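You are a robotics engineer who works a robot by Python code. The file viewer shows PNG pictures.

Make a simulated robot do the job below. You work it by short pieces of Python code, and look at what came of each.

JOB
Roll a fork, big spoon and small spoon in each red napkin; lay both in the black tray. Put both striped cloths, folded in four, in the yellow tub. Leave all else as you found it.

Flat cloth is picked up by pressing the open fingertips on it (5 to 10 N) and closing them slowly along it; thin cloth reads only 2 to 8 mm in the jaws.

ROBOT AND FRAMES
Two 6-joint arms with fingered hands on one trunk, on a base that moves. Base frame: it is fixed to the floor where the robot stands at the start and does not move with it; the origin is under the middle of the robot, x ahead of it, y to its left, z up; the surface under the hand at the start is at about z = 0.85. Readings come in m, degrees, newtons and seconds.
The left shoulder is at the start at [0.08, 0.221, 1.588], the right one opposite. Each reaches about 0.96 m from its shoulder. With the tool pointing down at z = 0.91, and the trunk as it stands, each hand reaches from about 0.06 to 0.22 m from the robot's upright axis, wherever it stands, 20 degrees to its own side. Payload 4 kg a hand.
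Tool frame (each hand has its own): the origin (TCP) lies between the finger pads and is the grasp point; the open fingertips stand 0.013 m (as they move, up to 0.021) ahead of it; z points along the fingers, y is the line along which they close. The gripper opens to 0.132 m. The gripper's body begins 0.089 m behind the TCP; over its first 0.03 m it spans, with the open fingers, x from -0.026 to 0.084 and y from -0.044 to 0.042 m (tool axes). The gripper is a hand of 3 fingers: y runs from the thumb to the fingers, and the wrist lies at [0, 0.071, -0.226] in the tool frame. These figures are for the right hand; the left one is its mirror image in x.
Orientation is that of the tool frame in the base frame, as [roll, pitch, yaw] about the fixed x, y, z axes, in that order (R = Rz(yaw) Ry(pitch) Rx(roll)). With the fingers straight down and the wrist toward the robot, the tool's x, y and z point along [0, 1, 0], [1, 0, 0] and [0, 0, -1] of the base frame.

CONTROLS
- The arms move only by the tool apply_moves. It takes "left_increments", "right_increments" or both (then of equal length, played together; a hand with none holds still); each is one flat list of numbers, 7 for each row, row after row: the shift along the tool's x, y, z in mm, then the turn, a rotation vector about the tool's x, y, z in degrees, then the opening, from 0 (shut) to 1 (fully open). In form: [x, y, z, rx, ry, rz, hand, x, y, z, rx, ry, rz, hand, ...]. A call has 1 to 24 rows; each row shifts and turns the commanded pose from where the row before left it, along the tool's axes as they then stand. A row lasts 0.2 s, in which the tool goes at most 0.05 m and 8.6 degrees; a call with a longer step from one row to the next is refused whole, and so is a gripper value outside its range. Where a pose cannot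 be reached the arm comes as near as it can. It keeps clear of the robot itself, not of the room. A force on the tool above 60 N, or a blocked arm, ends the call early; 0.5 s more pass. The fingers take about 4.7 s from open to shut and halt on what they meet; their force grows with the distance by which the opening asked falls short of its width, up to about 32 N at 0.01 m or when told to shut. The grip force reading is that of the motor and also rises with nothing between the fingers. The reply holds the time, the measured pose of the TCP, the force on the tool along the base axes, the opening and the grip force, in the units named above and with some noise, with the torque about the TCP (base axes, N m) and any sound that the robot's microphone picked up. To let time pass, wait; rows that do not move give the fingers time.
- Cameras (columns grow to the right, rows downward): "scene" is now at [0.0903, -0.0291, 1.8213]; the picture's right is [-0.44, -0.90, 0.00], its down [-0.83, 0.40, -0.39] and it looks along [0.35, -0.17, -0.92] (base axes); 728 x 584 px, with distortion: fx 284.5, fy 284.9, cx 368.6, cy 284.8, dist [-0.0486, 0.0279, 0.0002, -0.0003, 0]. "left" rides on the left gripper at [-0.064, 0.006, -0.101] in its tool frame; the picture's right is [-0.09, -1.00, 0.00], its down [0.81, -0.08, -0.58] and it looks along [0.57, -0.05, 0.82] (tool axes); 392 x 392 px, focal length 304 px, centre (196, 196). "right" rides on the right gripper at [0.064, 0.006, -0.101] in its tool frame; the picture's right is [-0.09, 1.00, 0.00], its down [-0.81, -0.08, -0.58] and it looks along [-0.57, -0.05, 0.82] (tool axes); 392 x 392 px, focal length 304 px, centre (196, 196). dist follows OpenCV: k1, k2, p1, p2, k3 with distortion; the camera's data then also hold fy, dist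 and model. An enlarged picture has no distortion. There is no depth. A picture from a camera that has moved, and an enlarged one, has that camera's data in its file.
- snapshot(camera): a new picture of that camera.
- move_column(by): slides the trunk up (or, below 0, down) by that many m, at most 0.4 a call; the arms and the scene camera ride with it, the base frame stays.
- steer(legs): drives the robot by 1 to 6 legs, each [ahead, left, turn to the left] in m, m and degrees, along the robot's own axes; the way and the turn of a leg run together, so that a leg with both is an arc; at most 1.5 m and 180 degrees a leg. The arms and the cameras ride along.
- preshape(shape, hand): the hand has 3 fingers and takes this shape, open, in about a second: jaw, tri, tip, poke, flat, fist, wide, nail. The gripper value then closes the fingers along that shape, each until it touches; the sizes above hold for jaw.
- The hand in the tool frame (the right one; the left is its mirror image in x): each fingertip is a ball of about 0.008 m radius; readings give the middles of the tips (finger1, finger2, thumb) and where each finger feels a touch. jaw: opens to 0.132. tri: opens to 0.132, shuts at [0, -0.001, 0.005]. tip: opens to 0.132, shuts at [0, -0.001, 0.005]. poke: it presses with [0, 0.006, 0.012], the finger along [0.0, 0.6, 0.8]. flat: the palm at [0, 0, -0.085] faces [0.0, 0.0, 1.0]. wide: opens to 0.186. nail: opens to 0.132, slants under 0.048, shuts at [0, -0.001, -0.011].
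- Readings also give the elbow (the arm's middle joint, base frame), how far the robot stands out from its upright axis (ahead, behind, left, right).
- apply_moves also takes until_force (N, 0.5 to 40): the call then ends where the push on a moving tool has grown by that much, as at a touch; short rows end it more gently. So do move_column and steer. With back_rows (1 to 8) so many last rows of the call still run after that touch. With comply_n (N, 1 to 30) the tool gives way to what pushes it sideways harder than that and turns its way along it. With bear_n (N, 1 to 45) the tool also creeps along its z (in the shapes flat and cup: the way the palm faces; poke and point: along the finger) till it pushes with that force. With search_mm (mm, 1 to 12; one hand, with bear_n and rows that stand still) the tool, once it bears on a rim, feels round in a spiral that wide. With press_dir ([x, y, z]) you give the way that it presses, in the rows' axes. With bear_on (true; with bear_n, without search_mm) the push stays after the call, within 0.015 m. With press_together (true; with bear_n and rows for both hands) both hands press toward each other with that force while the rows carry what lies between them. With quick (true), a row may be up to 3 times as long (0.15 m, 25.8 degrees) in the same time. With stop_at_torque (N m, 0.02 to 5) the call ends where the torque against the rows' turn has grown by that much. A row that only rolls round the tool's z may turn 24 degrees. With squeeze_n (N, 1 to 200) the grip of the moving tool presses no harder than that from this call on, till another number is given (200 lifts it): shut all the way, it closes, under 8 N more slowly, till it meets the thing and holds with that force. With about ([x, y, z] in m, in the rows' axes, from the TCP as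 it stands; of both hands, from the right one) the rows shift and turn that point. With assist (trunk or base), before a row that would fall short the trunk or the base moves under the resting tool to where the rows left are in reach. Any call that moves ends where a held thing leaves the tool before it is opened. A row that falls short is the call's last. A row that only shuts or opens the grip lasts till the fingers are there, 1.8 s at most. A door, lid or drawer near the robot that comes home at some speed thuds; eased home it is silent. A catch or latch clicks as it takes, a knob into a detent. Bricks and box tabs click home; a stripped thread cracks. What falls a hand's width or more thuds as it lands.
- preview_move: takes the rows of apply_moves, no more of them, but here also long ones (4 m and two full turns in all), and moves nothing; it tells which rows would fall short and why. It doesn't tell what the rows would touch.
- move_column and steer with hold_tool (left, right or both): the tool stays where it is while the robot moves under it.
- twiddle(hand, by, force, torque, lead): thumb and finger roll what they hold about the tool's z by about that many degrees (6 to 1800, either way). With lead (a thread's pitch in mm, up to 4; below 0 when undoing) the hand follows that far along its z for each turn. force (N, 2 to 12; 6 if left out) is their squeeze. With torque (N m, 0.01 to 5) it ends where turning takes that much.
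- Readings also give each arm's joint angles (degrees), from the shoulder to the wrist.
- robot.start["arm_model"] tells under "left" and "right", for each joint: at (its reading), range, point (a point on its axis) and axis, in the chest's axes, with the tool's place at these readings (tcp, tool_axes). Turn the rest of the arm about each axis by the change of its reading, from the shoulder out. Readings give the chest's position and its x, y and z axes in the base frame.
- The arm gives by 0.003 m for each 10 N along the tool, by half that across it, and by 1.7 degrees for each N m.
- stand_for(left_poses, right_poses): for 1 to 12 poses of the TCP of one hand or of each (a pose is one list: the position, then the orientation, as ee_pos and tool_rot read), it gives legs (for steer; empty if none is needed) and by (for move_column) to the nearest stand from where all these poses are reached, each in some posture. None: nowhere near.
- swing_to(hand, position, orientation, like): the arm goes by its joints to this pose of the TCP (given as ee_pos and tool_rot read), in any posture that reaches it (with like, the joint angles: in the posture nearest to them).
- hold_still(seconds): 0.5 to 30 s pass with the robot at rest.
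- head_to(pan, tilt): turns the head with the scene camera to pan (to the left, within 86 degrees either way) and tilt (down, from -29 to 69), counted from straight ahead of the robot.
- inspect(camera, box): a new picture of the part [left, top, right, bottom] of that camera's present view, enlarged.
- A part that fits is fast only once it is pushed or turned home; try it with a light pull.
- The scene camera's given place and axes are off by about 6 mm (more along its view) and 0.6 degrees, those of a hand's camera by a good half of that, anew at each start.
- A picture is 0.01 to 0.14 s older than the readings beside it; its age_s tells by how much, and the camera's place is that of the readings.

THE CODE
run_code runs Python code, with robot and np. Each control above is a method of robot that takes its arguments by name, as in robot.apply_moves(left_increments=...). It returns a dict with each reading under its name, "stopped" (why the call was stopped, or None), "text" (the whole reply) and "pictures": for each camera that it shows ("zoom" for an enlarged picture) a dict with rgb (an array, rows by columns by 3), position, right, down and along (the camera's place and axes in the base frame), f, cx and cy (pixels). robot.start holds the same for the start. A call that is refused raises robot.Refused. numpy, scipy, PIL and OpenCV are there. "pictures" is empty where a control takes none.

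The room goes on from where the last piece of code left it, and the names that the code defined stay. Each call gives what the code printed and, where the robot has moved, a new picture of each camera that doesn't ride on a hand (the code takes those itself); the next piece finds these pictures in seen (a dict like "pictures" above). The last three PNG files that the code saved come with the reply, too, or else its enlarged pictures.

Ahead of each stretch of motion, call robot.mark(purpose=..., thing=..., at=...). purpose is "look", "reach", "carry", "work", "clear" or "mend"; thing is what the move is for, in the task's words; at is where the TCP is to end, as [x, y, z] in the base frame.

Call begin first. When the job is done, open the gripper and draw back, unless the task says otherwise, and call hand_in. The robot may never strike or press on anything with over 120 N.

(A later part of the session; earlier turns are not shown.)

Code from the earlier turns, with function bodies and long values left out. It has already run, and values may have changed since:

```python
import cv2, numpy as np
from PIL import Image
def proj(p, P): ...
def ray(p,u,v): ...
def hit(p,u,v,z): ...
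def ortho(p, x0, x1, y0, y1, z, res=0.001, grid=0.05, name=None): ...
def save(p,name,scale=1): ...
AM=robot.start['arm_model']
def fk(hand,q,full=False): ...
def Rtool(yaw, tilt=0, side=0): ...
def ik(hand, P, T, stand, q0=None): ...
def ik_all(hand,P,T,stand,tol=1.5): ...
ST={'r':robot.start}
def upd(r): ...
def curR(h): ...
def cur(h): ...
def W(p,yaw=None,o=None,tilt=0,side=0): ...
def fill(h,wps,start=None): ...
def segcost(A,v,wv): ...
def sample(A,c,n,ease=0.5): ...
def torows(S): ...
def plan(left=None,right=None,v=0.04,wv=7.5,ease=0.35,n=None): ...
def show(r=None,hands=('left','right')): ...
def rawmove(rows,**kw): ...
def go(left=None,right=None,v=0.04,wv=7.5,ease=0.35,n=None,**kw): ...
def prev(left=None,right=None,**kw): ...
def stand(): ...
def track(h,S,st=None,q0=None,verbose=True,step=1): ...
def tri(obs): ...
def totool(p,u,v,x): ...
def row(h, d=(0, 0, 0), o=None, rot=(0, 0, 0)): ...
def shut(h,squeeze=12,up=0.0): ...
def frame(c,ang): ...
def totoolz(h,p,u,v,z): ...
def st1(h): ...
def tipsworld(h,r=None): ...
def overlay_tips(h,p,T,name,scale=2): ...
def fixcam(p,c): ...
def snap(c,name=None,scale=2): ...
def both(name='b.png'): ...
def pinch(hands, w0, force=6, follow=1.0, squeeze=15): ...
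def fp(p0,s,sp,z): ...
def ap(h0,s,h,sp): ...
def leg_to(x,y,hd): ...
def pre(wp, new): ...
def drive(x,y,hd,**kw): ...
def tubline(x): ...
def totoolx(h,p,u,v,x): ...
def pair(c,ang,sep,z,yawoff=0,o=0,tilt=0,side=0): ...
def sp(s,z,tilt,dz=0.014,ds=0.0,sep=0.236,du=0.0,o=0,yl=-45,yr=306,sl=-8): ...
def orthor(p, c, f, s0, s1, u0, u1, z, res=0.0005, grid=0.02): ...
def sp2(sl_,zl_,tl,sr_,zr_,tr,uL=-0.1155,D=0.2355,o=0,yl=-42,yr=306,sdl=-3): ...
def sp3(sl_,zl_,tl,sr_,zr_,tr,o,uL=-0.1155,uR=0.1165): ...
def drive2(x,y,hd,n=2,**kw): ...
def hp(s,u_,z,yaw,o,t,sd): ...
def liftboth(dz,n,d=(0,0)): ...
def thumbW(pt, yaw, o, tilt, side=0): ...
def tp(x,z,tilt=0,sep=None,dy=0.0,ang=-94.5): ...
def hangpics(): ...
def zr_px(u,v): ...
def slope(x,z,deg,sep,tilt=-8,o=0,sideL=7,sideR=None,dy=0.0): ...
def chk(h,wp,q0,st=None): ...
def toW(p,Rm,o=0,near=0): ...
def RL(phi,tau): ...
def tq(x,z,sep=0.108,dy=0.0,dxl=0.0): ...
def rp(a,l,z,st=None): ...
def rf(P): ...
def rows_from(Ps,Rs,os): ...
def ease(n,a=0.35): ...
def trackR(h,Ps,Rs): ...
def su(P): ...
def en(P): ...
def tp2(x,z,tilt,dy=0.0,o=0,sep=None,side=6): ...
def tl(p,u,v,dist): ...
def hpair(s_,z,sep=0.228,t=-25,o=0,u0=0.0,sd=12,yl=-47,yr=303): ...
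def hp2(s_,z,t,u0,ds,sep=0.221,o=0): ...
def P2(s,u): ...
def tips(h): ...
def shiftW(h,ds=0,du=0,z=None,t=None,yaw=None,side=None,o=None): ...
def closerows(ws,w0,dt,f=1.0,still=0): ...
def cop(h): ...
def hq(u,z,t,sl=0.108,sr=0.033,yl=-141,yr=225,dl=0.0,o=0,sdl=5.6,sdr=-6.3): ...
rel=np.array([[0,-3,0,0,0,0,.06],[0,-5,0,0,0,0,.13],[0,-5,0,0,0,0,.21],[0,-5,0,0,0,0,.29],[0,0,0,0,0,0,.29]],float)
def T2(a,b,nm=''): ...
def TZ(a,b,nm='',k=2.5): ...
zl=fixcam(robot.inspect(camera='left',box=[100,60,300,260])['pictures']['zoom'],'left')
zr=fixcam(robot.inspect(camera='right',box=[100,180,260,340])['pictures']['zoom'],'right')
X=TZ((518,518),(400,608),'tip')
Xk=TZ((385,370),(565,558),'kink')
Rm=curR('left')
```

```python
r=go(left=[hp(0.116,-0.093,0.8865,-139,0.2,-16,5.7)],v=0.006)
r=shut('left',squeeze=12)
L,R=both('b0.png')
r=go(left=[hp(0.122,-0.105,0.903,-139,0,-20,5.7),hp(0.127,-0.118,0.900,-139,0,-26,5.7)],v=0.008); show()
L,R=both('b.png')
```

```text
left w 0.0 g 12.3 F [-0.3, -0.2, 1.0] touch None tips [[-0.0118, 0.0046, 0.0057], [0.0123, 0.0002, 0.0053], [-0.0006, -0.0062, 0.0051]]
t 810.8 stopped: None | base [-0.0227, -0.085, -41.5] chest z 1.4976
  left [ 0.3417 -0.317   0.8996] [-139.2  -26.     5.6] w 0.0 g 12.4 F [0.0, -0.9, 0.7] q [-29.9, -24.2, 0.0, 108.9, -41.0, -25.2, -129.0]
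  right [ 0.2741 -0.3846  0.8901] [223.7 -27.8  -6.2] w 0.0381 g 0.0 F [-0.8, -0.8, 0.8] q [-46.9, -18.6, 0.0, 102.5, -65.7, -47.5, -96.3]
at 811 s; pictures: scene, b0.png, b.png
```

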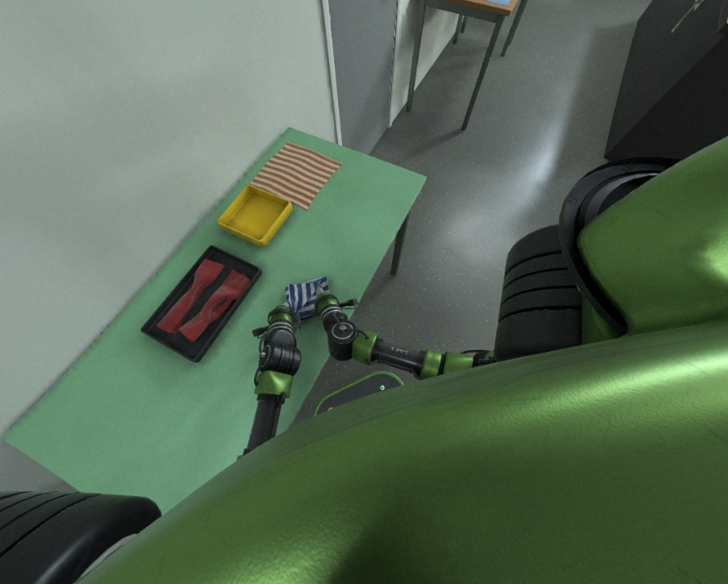

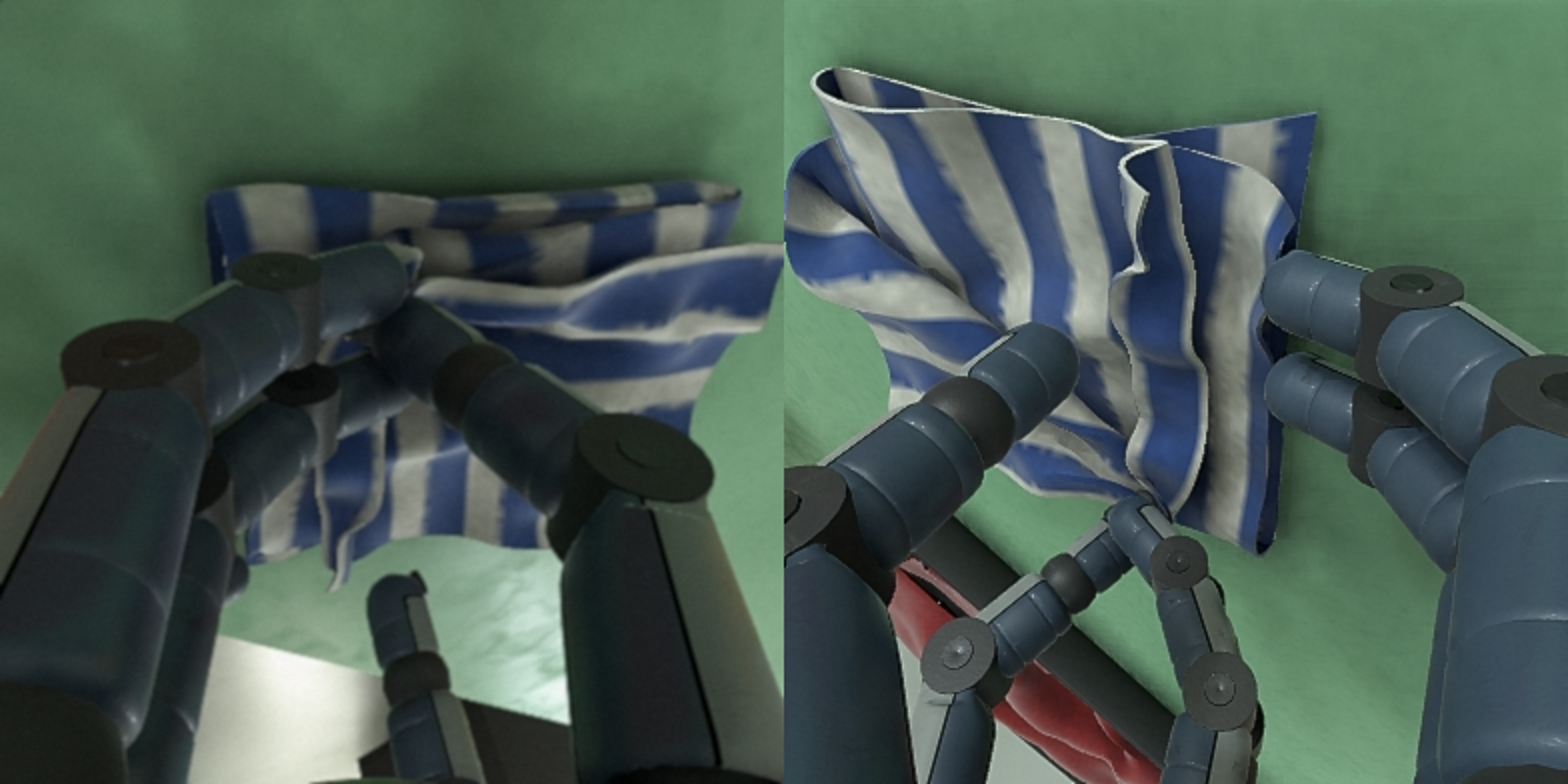

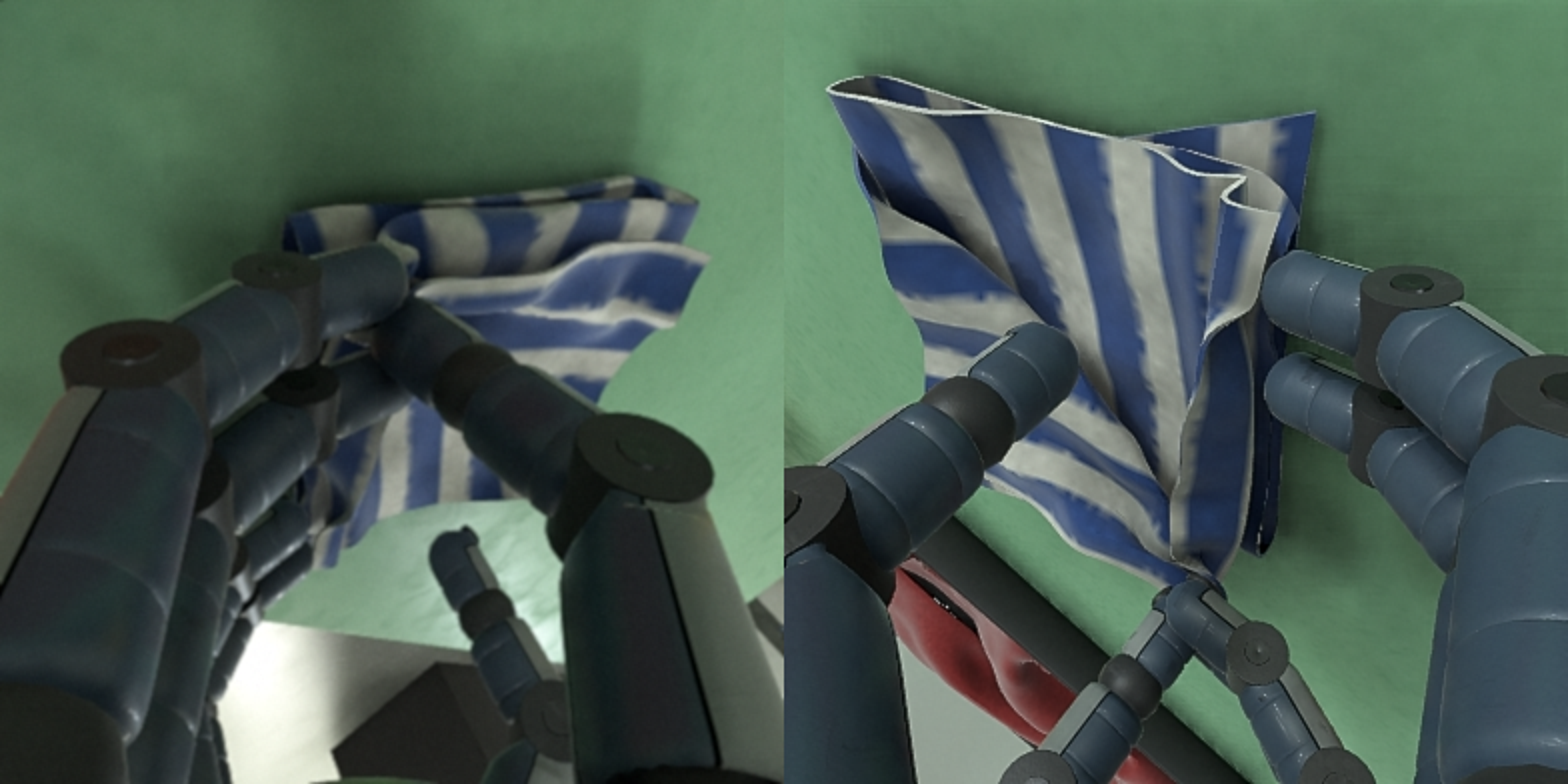

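```python
zl=fixcam(robot.inspect(camera='left',box=[130,180,260,310])['pictures']['zoom'],'left'); zr=fixcam(robot.inspect(camera='right',box=[130,60,310,320])['pictures']['zoom'],'right')
save(zl,'zl.png',2.5); save(zr,'zr.png',2.5)
z=fixcam(robot.inspect(camera='scene',box=[275,265,345,335])['pictures']['zoom'],'scene'); save(z,'z.png',1.5)
print([(su(t),round(t[2],4)) for t in tips('right')])
```

```text
[((0.0195, -0.1335), np.float64(0.8713)), ((0.0425, -0.1348), np.float64(0.8744)), ((0.0318, -0.086), np.float64(0.8997))]
at 811 s; pictures: zl.png, zr.png, z.png
```

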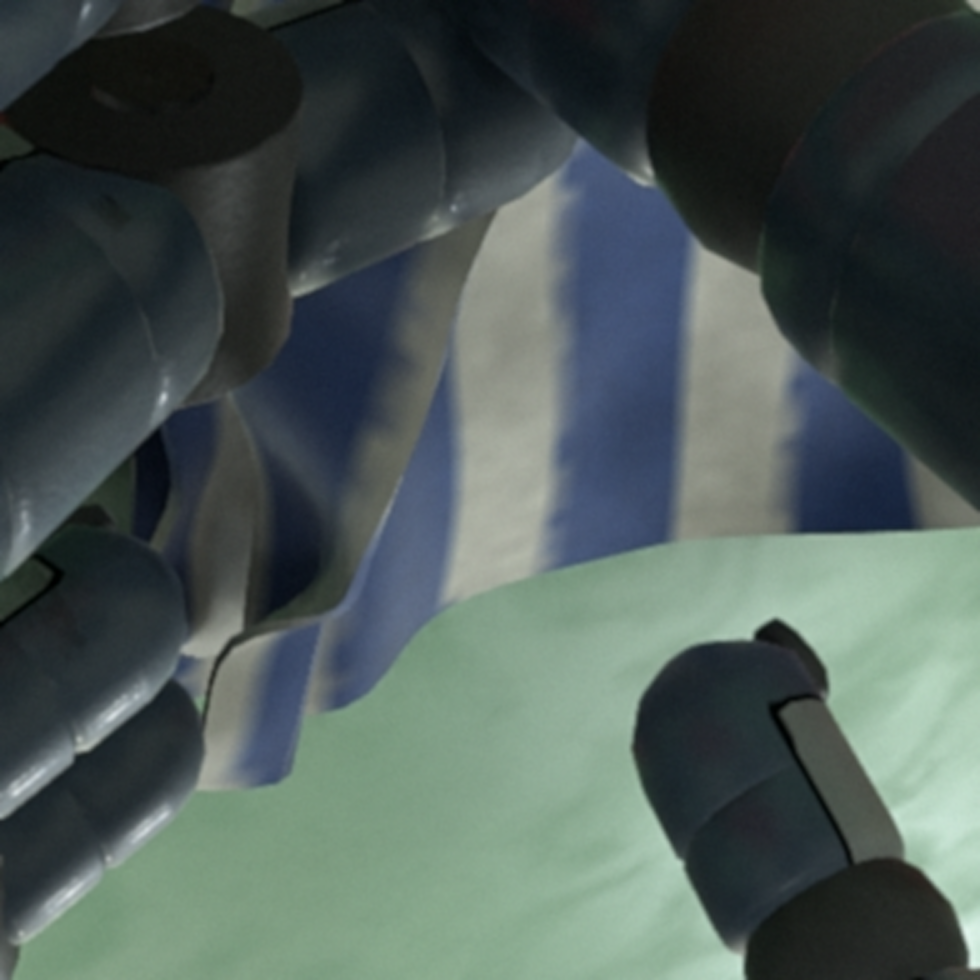

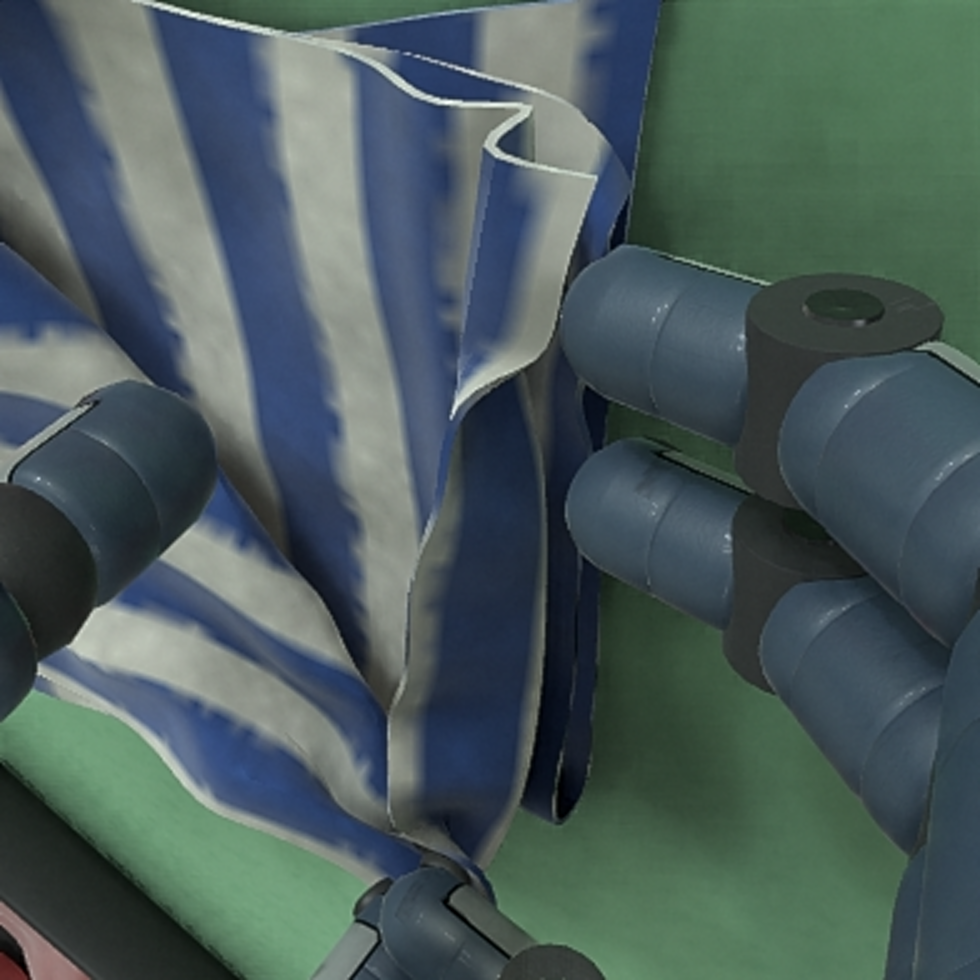

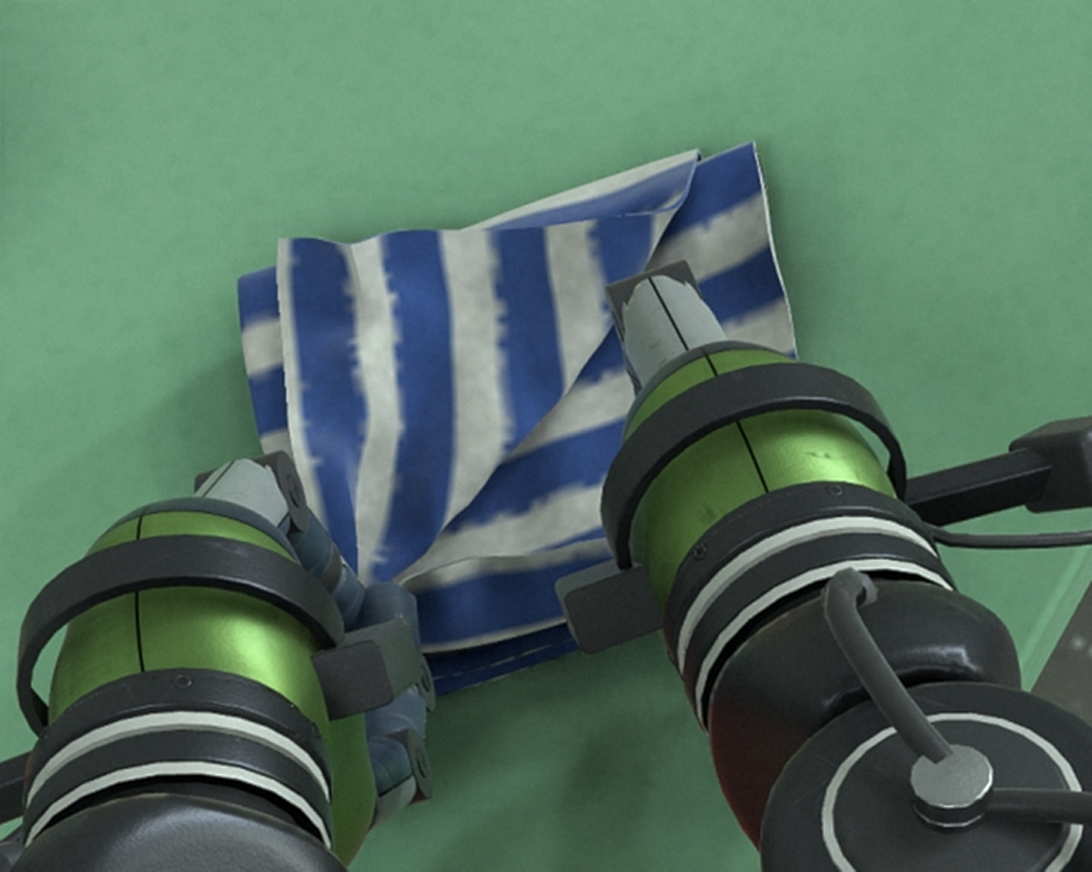

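```python
TZ((335,608),(455,415),'kink'); TZ((235,640),(545,352),'edge2'); TZ((195,790),(597,178),'corner'); TZ((290,778),(487,148),'side bend'); TZ((310,712),(530,105),'apex side'); TZ((232,398),(545,520),'apex mid')
for sR in (0.03,0.05,0.07,0.09):
    pass
X,e=tri([(z,755/1.5,143/1.5),(R,(828-784)/2,90/2)]); print('inner crease right',su(X),X[2],e)
print(su(hit(R,(828-784)/2,90/2,0.866)), su(hit(L,350,101,0.866)), su(hit(L,354,130,0.878)),su(hit(R,(1316-784)/2,112/2,0.851)))
```

```text
kink (0.0369, -0.1134) 0.8738 [array([2.6, 0.3]), array([ 1.9, -0.1])]
edge2 (0.0295, -0.1213) 0.8683 [array([-1.2,  0.1]), array([-1., -0.])]
corner (0.0079, -0.1255) 0.868 [array([-3.2,  0.3]), array([-3.1, -0. ])]
side bend (0.0058, -0.1153) 0.8693 [array([1. , 0.1]), array([ 0.9, -0. ])]
apex side (0.005, -0.1133) 0.8615 [array([-11.5,   0.2]), array([-11. ,   0.5])]
apex mid (0.0581, -0.1208) 0.8653 [array([-1.9,  0.1]), array([-1.2, -0. ])]
inner crease right (-0.008, -0.0223) 0.8764306748250894 [array([-0.4,  0.2]), array([-0.4, -0.4])]
(-0.0036, -0.007) (0.1294, 0.0011) (0.1163, -0.0006) (-0.0052, -0.1263)
at 811 s; pictures: none, as the robot has not moved
```

```python
X,e=tri([(z,280/1.5,240/1.5),(L,708/2,260/2)]); print('dog-ear corner',su(X),X[2],e)
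robot.mark(purpose='mend',thing='blue striped cloth',at=[float(x) for x in (*P2(0.105,-0.01),0.885)])
wp=[hp(0.030,-0.108,0.922,226,0.29,-20,-6),hp(0.06,-0.05,0.935,236,0.27,-4,-6),hp(0.102,-0.012,0.915,246,0.25,8,-4)]
Ss,rows=plan(None,wp,v=0.025)
e,Q=track('right',Ss['right'],verbose=False); print(len(rows['right']),e,np.round(Q[-1]))
r=rawmove(rows); show()
L,R=both('b.png')
```

```text
dog-ear corner (0.1189, -0.01) 0.8822962775684008 [array([-4.9, -2.7]), array([-3.7,  1.8])]
8 6.913501684912921e-13 [ -28.   14.    0.   83.   -3.  -65. -167.]
t 813.0 stopped: None | base [-0.0227, -0.085, -41.5] chest z 1.4977
  left [ 0.3425 -0.3172  0.8993] [-139.2  -26.     5.6] w 0.0 g 12.0 F [-0.2, -0.3, 0.8] q [-30.0, -24.3, 0.0, 109.0, -41.2, -25.1, -128.8]
  right [ 0.3946 -0.4134  0.916 ] [245.8   8.   -4.2] w 0.0335 g 0.2 F [-0.5, 0.6, -0.6] q [-28.4, 14.4, 0.0, 82.9, -2.9, -65.1, -166.8]
at 813 s; pictures: scene, b.png
```

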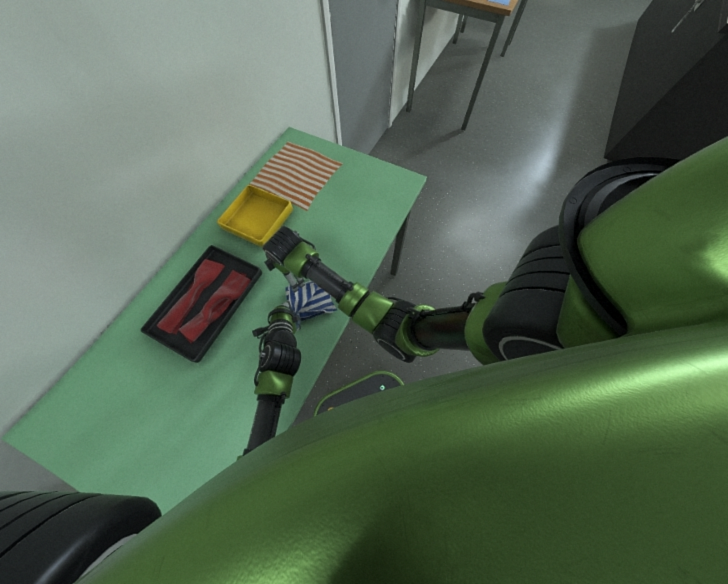

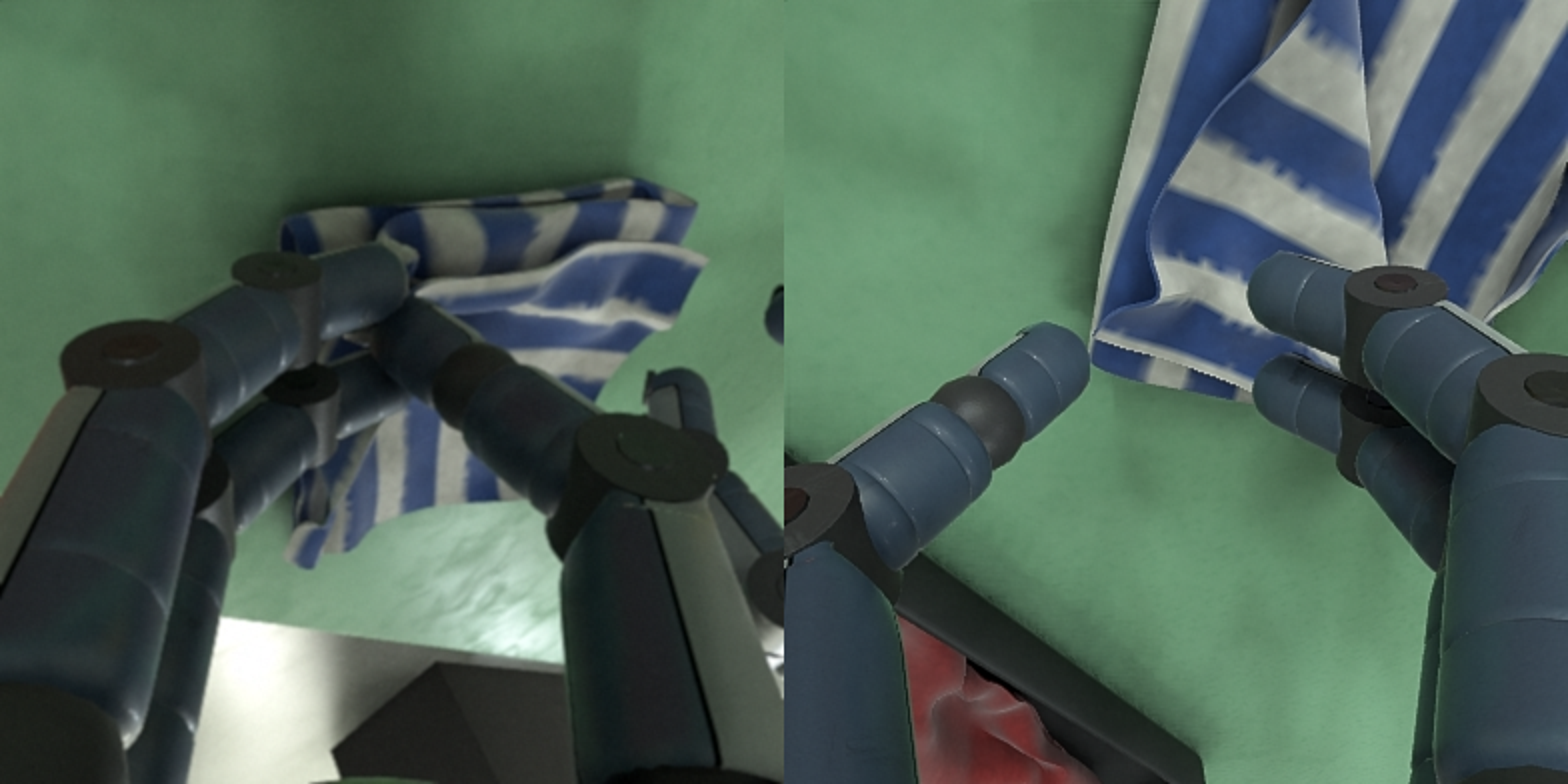

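```python
Xc=T2((708,260),(1093,338),'corner'); T2((672,325),(1158,298),'kink'); T2((697,204),(1090,365),'crease corner'); T2((630,350),(1150,230),'edge')
T2((600,243),(1250,390),'end edge')
print([(su(t),round(t[2],4)) for t in tips('right')])
zl=fixcam(robot.inspect(camera='left',box=[250,70,380,200])['pictures']['zoom'],'left'); zr=fixcam(robot.inspect(camera='right',box=[130,70,270,210])['pictures']['zoom'],'right')
Image.fromarray(np.hstack([zl['rgb'],zr['rgb']])).resize((1568,784),Image.BICUBIC).save('z2.png')
```

```text
corner (0.1203, -0.0034) 0.8812 [array([ 3. , -1.8]), array([ 2.6, -2.4])]
kink (0.1028, -0.0144) 0.8864 [array([ 2.4, -1.7]), array([ 2.8, -2.1])]
crease corner (0.1344, -0.0066) 0.8725 [array([ 3.4, -2.1]), array([ 2.6, -2.5])]
edge (0.0884, -0.0121) 0.8764 [array([ 6.3, -4.9]), array([ 8.9, -6. ])]
end edge (0.1302, -0.0504) 0.8797 [array([-1. ,  0.8]), array([-0.9,  0.6])]
[((0.0824, -0.0295), np.float64(0.9131)), ((0.1034, -0.0391), np.float64(0.9156)), ((0.1129, 0.0107), np.float64(0.9087))]
at 813 s; pictures: z2.png
```

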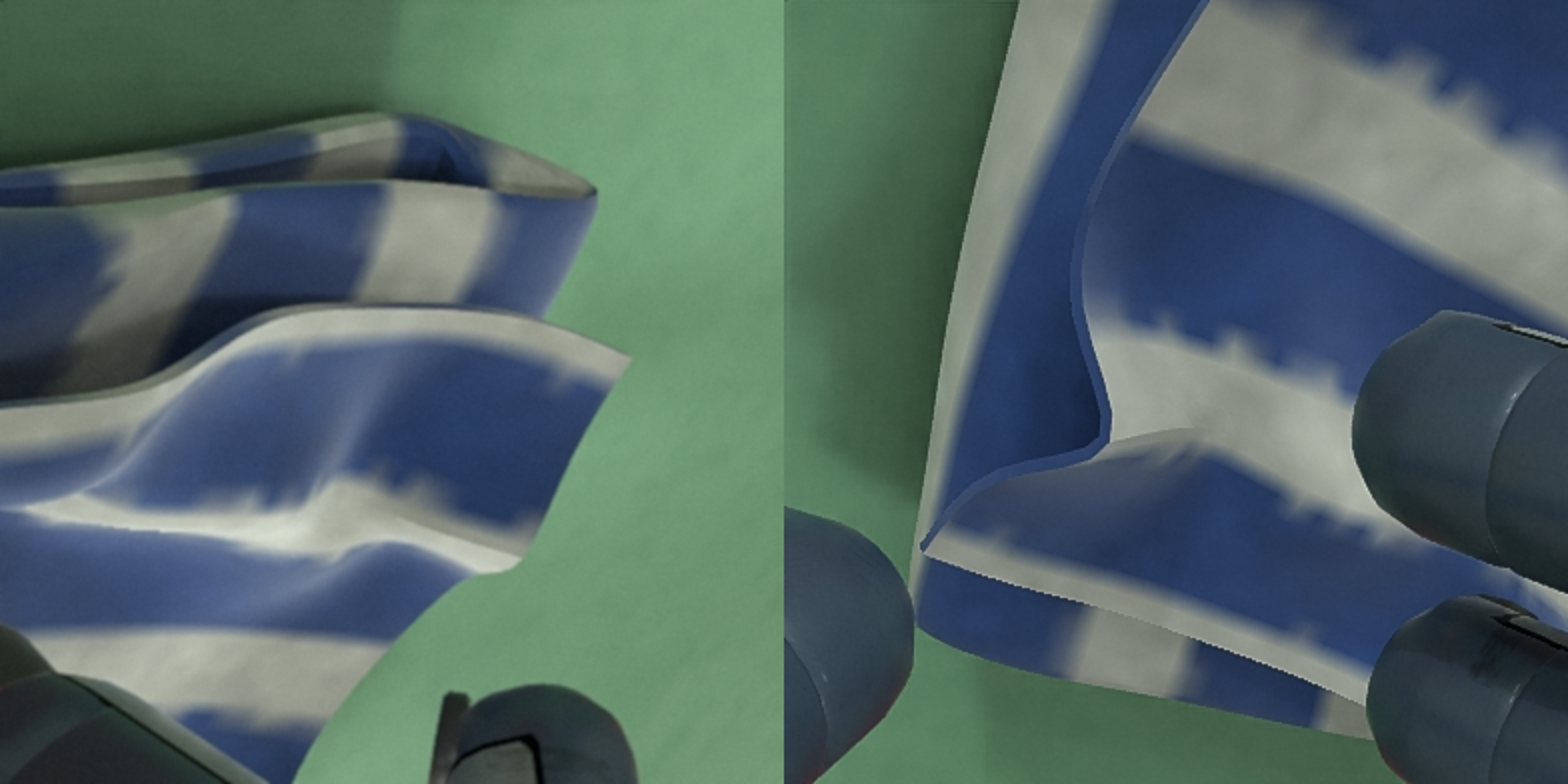

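```python
print(np.round(np.array(AM['right']['range'])))
Rp=thumbW((*P2(0.1205,0.0135),0.874),246,0.25,18,-4); print(su(Rp[:3]),Rp,chk('right',Rp,ST['r']['right_joint angles']))
r=go(right=[Rp],v=0.012,wv=5); print([(su(t),round(t[2],4)) for t in tips('right')])
L,R=both('b0.png')
ws=[0.027,0.021,0.015,0.009,0.003,0.0]
rows=closerows(ws,0.033,[0]*6,f=1.0)+[[0,0,0,0,0,0,0]]*2
r=rawmove({'right':np.array(rows,float)},squeeze_n=12); st1('right')
L,R=both('b.png')
```

```text
[[-107.  107.]
 [ -66.  124.]
 [   0.    0.]
 [   2.  147.]
 [-164.  164.]
 [-115.  115.]
 [-172.  172.]]
(0.1107, -0.0073) [  0.4032  -0.4113   0.8857 246.      18.      -4.       0.25  ] (array([ -28.,   23.,   66.,   -1.,  -66., -167.]), np.float64(0.0))
[((0.0898, -0.0256), np.float64(0.8871)), ((0.111, -0.0349), np.float64(0.8894)), ((0.1199, 0.0131), np.float64(0.874))]
[0.3885, -0.4053, 0.8901] w 0.0 g 10.6 F [0.1, 0.3, -0.3] touch None tips [[0.0127, 0.0044, 0.0077], [-0.0114, 0.0057, 0.0069], [0.0004, -0.0081, 0.0056]]
at 817 s; pictures: scene, b0.png, b.png
```

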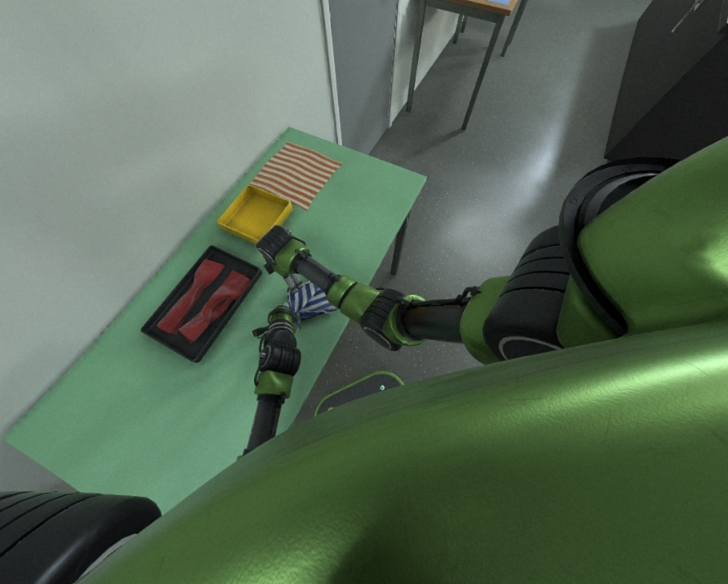

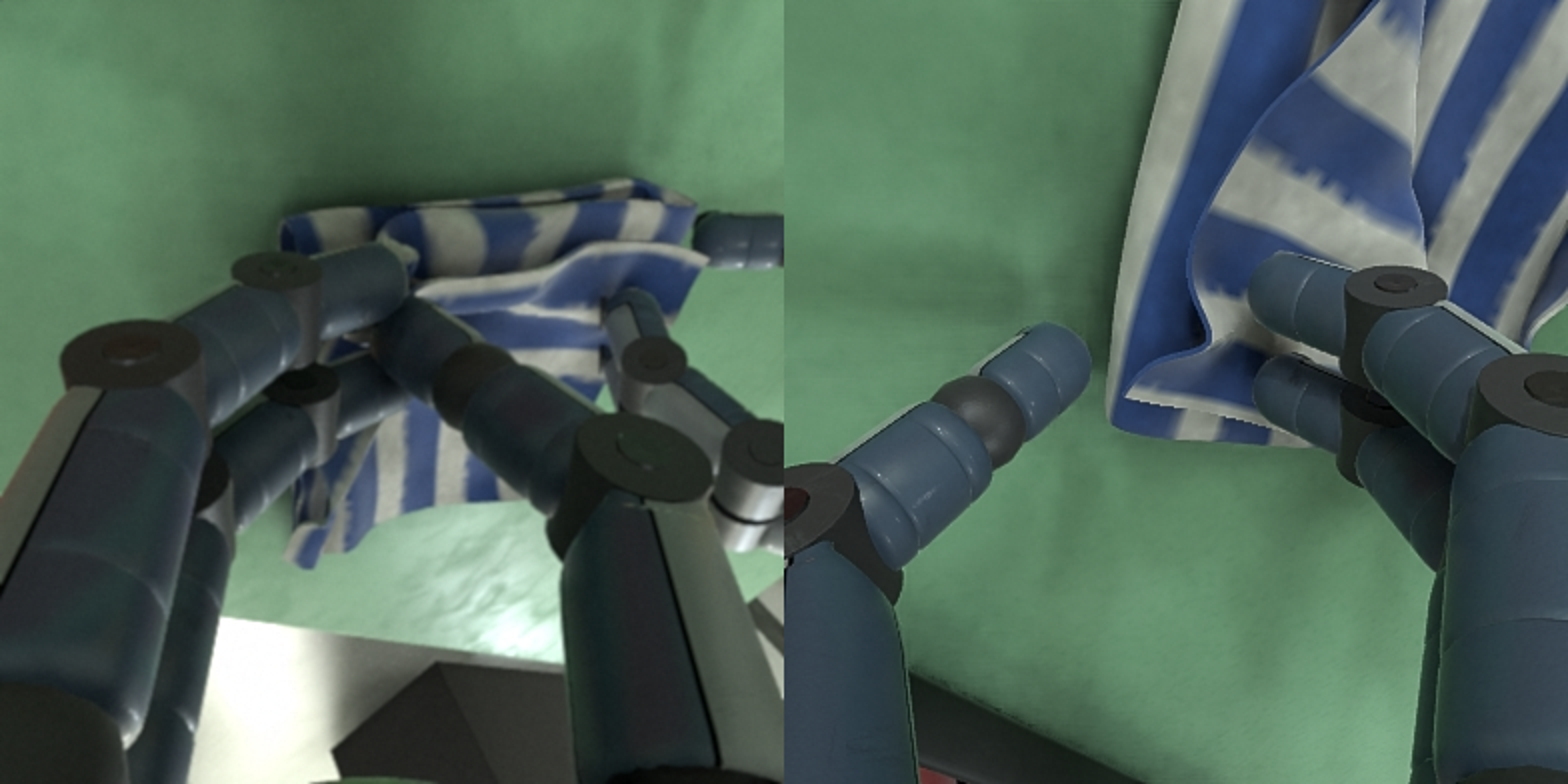

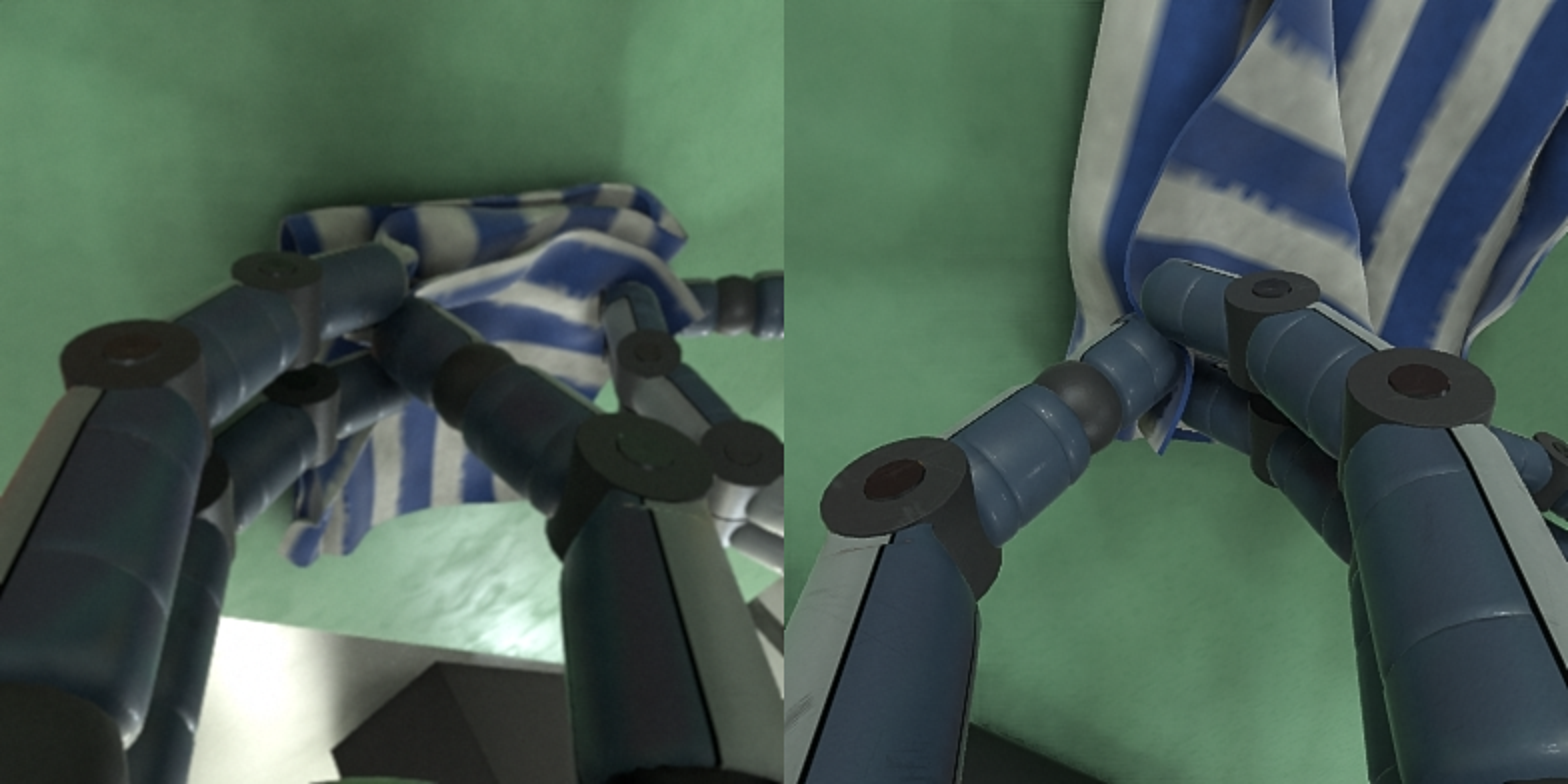

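```python
print(su(cur('right')[:3]),cur('right'))
robot.mark(purpose='work',thing='blue striped cloth',at=[float(x) for x in (*P2(0.017,-0.111),0.885)])
wr=[hp(0.090,-0.031,0.915,244,0,8,-7),hp(0.058,-0.062,0.928,241,0,-5,-9),hp(0.028,-0.096,0.913,239,0,-18,-9),hp(0.016,-0.111,0.888,238,0,-26,-9)]
wl=[hp(0.127,-0.118,0.899,-139,0,-26,6),hp(0.128,-0.118,0.897,-139,0,-26,7),hp(0.128,-0.117,0.892,-139,0,-27,7),hp(0.128,-0.116,0.885,-139,0,-28,7)]
Ss,rows=plan(wl,wr,v=0.018,wv=5)
print(len(rows['right']),[track(h,Ss[h],verbose=False)[0] for h in Ss])
pv=robot.preview_move(left_increments=rows['left'].ravel().tolist(),right_increments=rows['right'].ravel().tolist()); print(pv['text'][:400])
```

```text
(0.1036, -0.0215) [  0.3885  -0.4053   0.8901 246.0431  18.0651  -3.6817   0.    ]
10 [np.float64(4.907242174724915e-12), np.float64(3.274381385205844e-12)]
every row is in reach
left fingertips at the last pose, as now bent (base frame): [[0.352, -0.311, 0.876], [0.336, -0.328, 0.882], [0.348, -0.324, 0.883]]
right fingertips at the last pose, as now bent (base frame): [[0.258, -0.406, 0.879], [0.266, -0.383, 0.881], [0.269, -0.399, 0.885]]
at 817 s; pictures: scene
```

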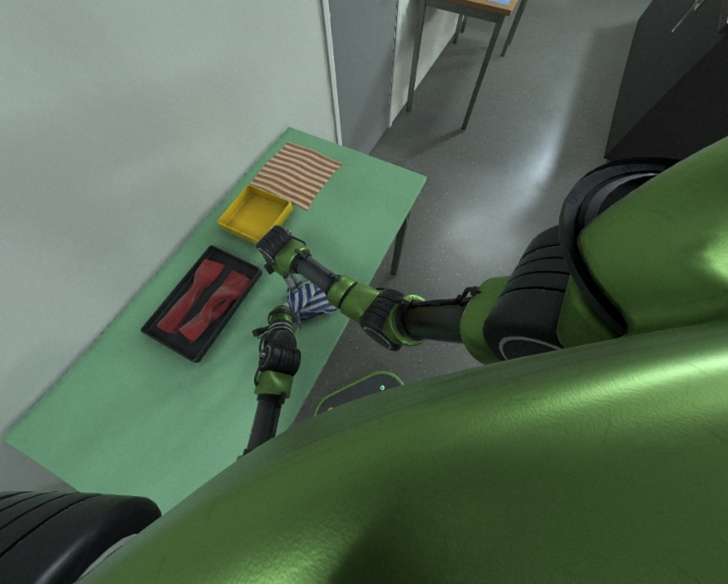

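```python
r=rawmove(rows); show()
L,R=both('b.png')
z=fixcam(robot.inspect(camera='scene',box=[275,262,345,332])['pictures']['zoom'],'scene'); save(z,'z.png',1.5)
```

```text
t 819.3 stopped: None | base [-0.0227, -0.085, -41.5] chest z 1.4976
  left [ 0.3434 -0.3188  0.8854] [-139.   -27.9    7.4] w 0.0 g 11.0 F [-2.0, -1.1, 1.1] q [-28.5, -24.3, 0.0, 105.4, -46.7, -19.3, -122.3]
  right [ 0.2634 -0.3959  0.8882] [237.7 -26.1  -9.3] w 0.0 g 11.8 F [0.5, 0.9, 0.7] q [-32.2, -23.3, 0.0, 106.0, -40.7, -21.6, -126.2]
at 819 s; pictures: scene, b.png, z.png
```

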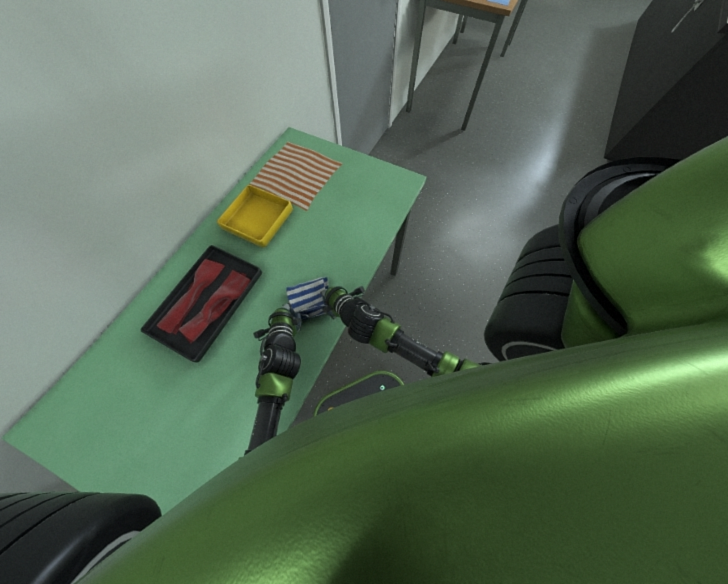

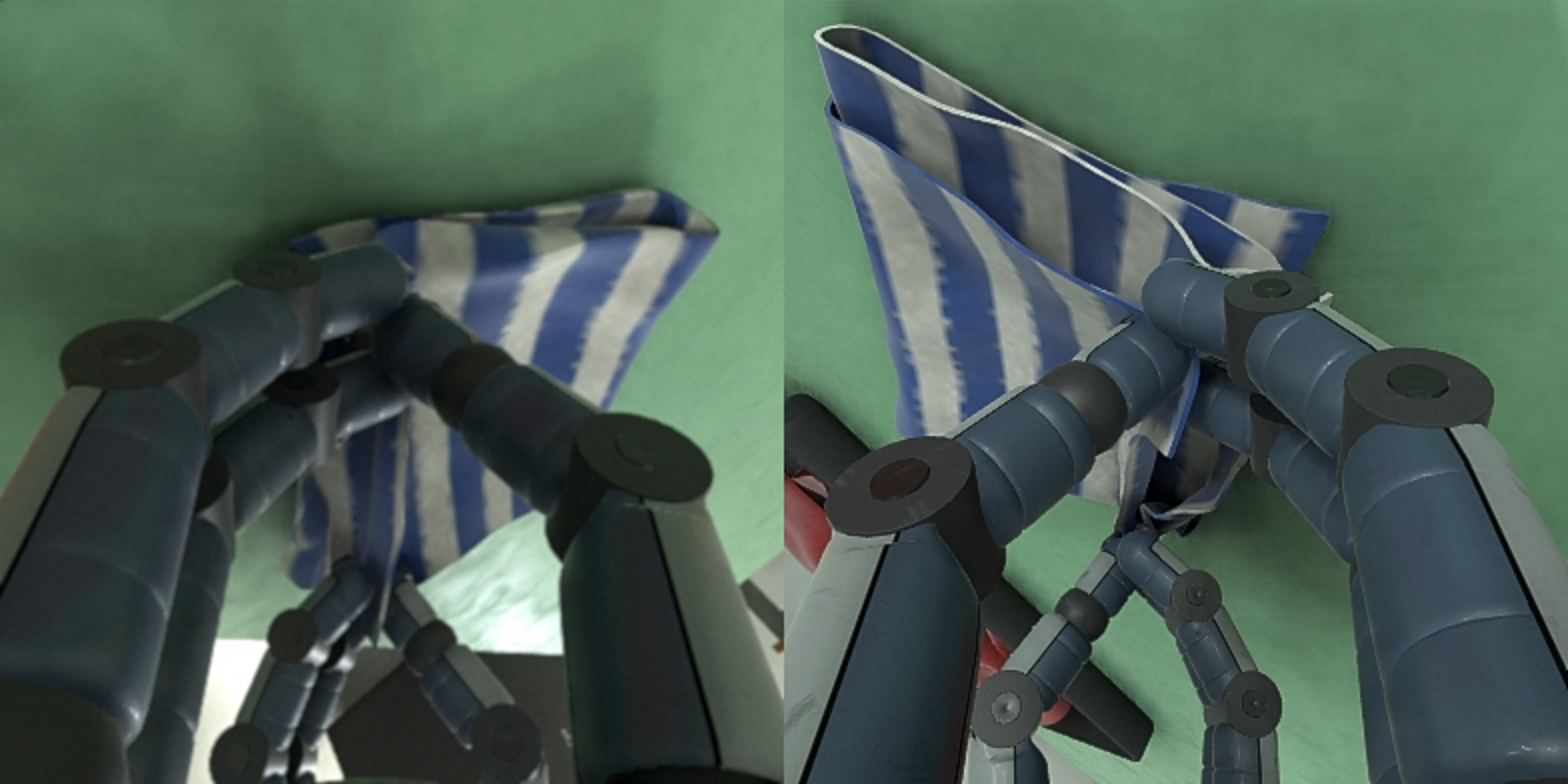

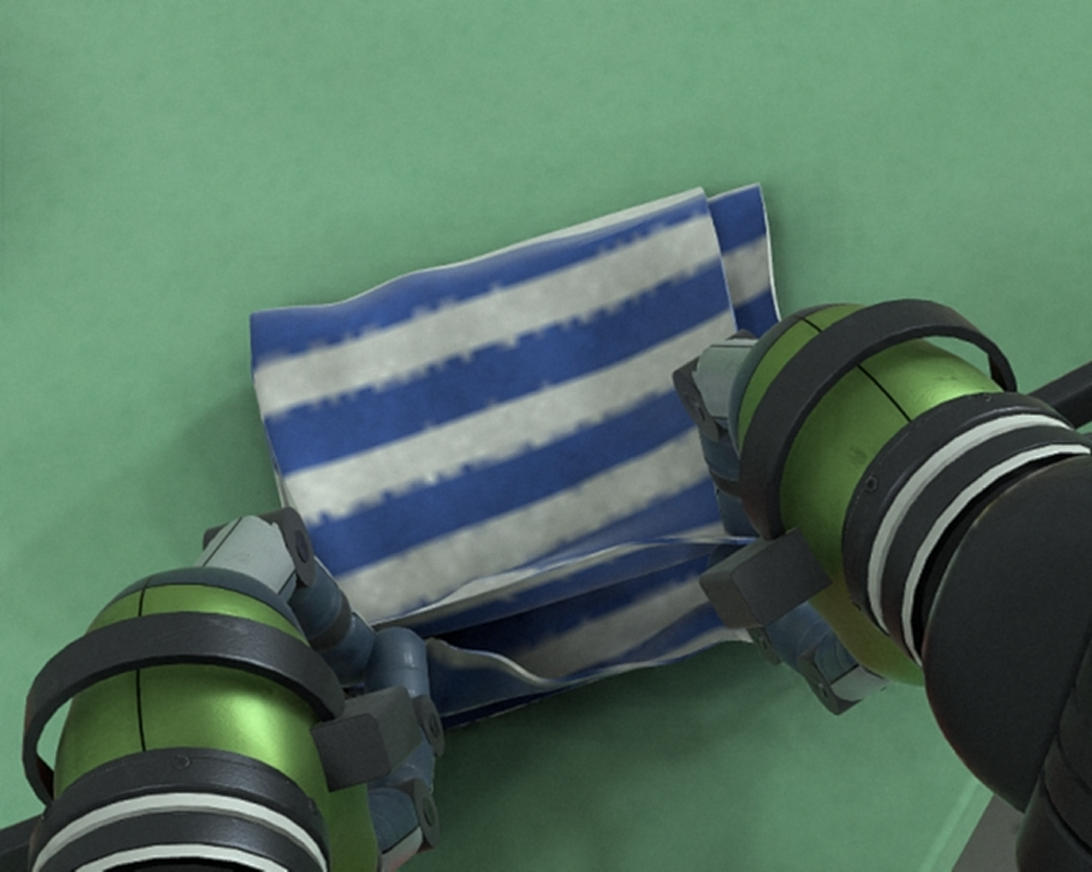

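```python
robot.mark(purpose='clear',thing='blue striped cloth',at=[float(x) for x in (*P2(0.07,-0.12),0.93)])
r=rawmove({'left':rel[:4],'right':rel[:4]})
r=go([shiftW('left',0,-0.022,0.897),shiftW('left',-0.005,-0.02,0.93,t=-20)],[shiftW('right',-0.008,-0.02,0.899),shiftW('right',0,-0.02,0.93,t=-20,yaw=232)],v=0.015); show()
L,R=both('b.png')
z=fixcam(robot.inspect(camera='scene',box=[275,262,345,332])['pictures']['zoom'],'scene'); save(z,'z.png',1.5)
```

```text
t 822.0 stopped: None | base [-0.0227, -0.085, -41.5] chest z 1.4976
  left [ 0.337  -0.3189  0.9299] [-138.8  -20.3    7.3] w 0.0387 g 0.1 F [0.0, 0.1, 0.2] q [-28.2, -22.9, 0.0, 115.6, -22.7, -35.0, -146.0]
  right [ 0.2634 -0.3902  0.9303] [232.3 -20.   -9. ] w 0.0387 g 0.1 F [-1.1, -0.1, 0.4] q [-35.1, -21.7, 0.0, 114.8, -32.8, -39.4, -131.8]
at 822 s; pictures: scene, b.png, z.png
```

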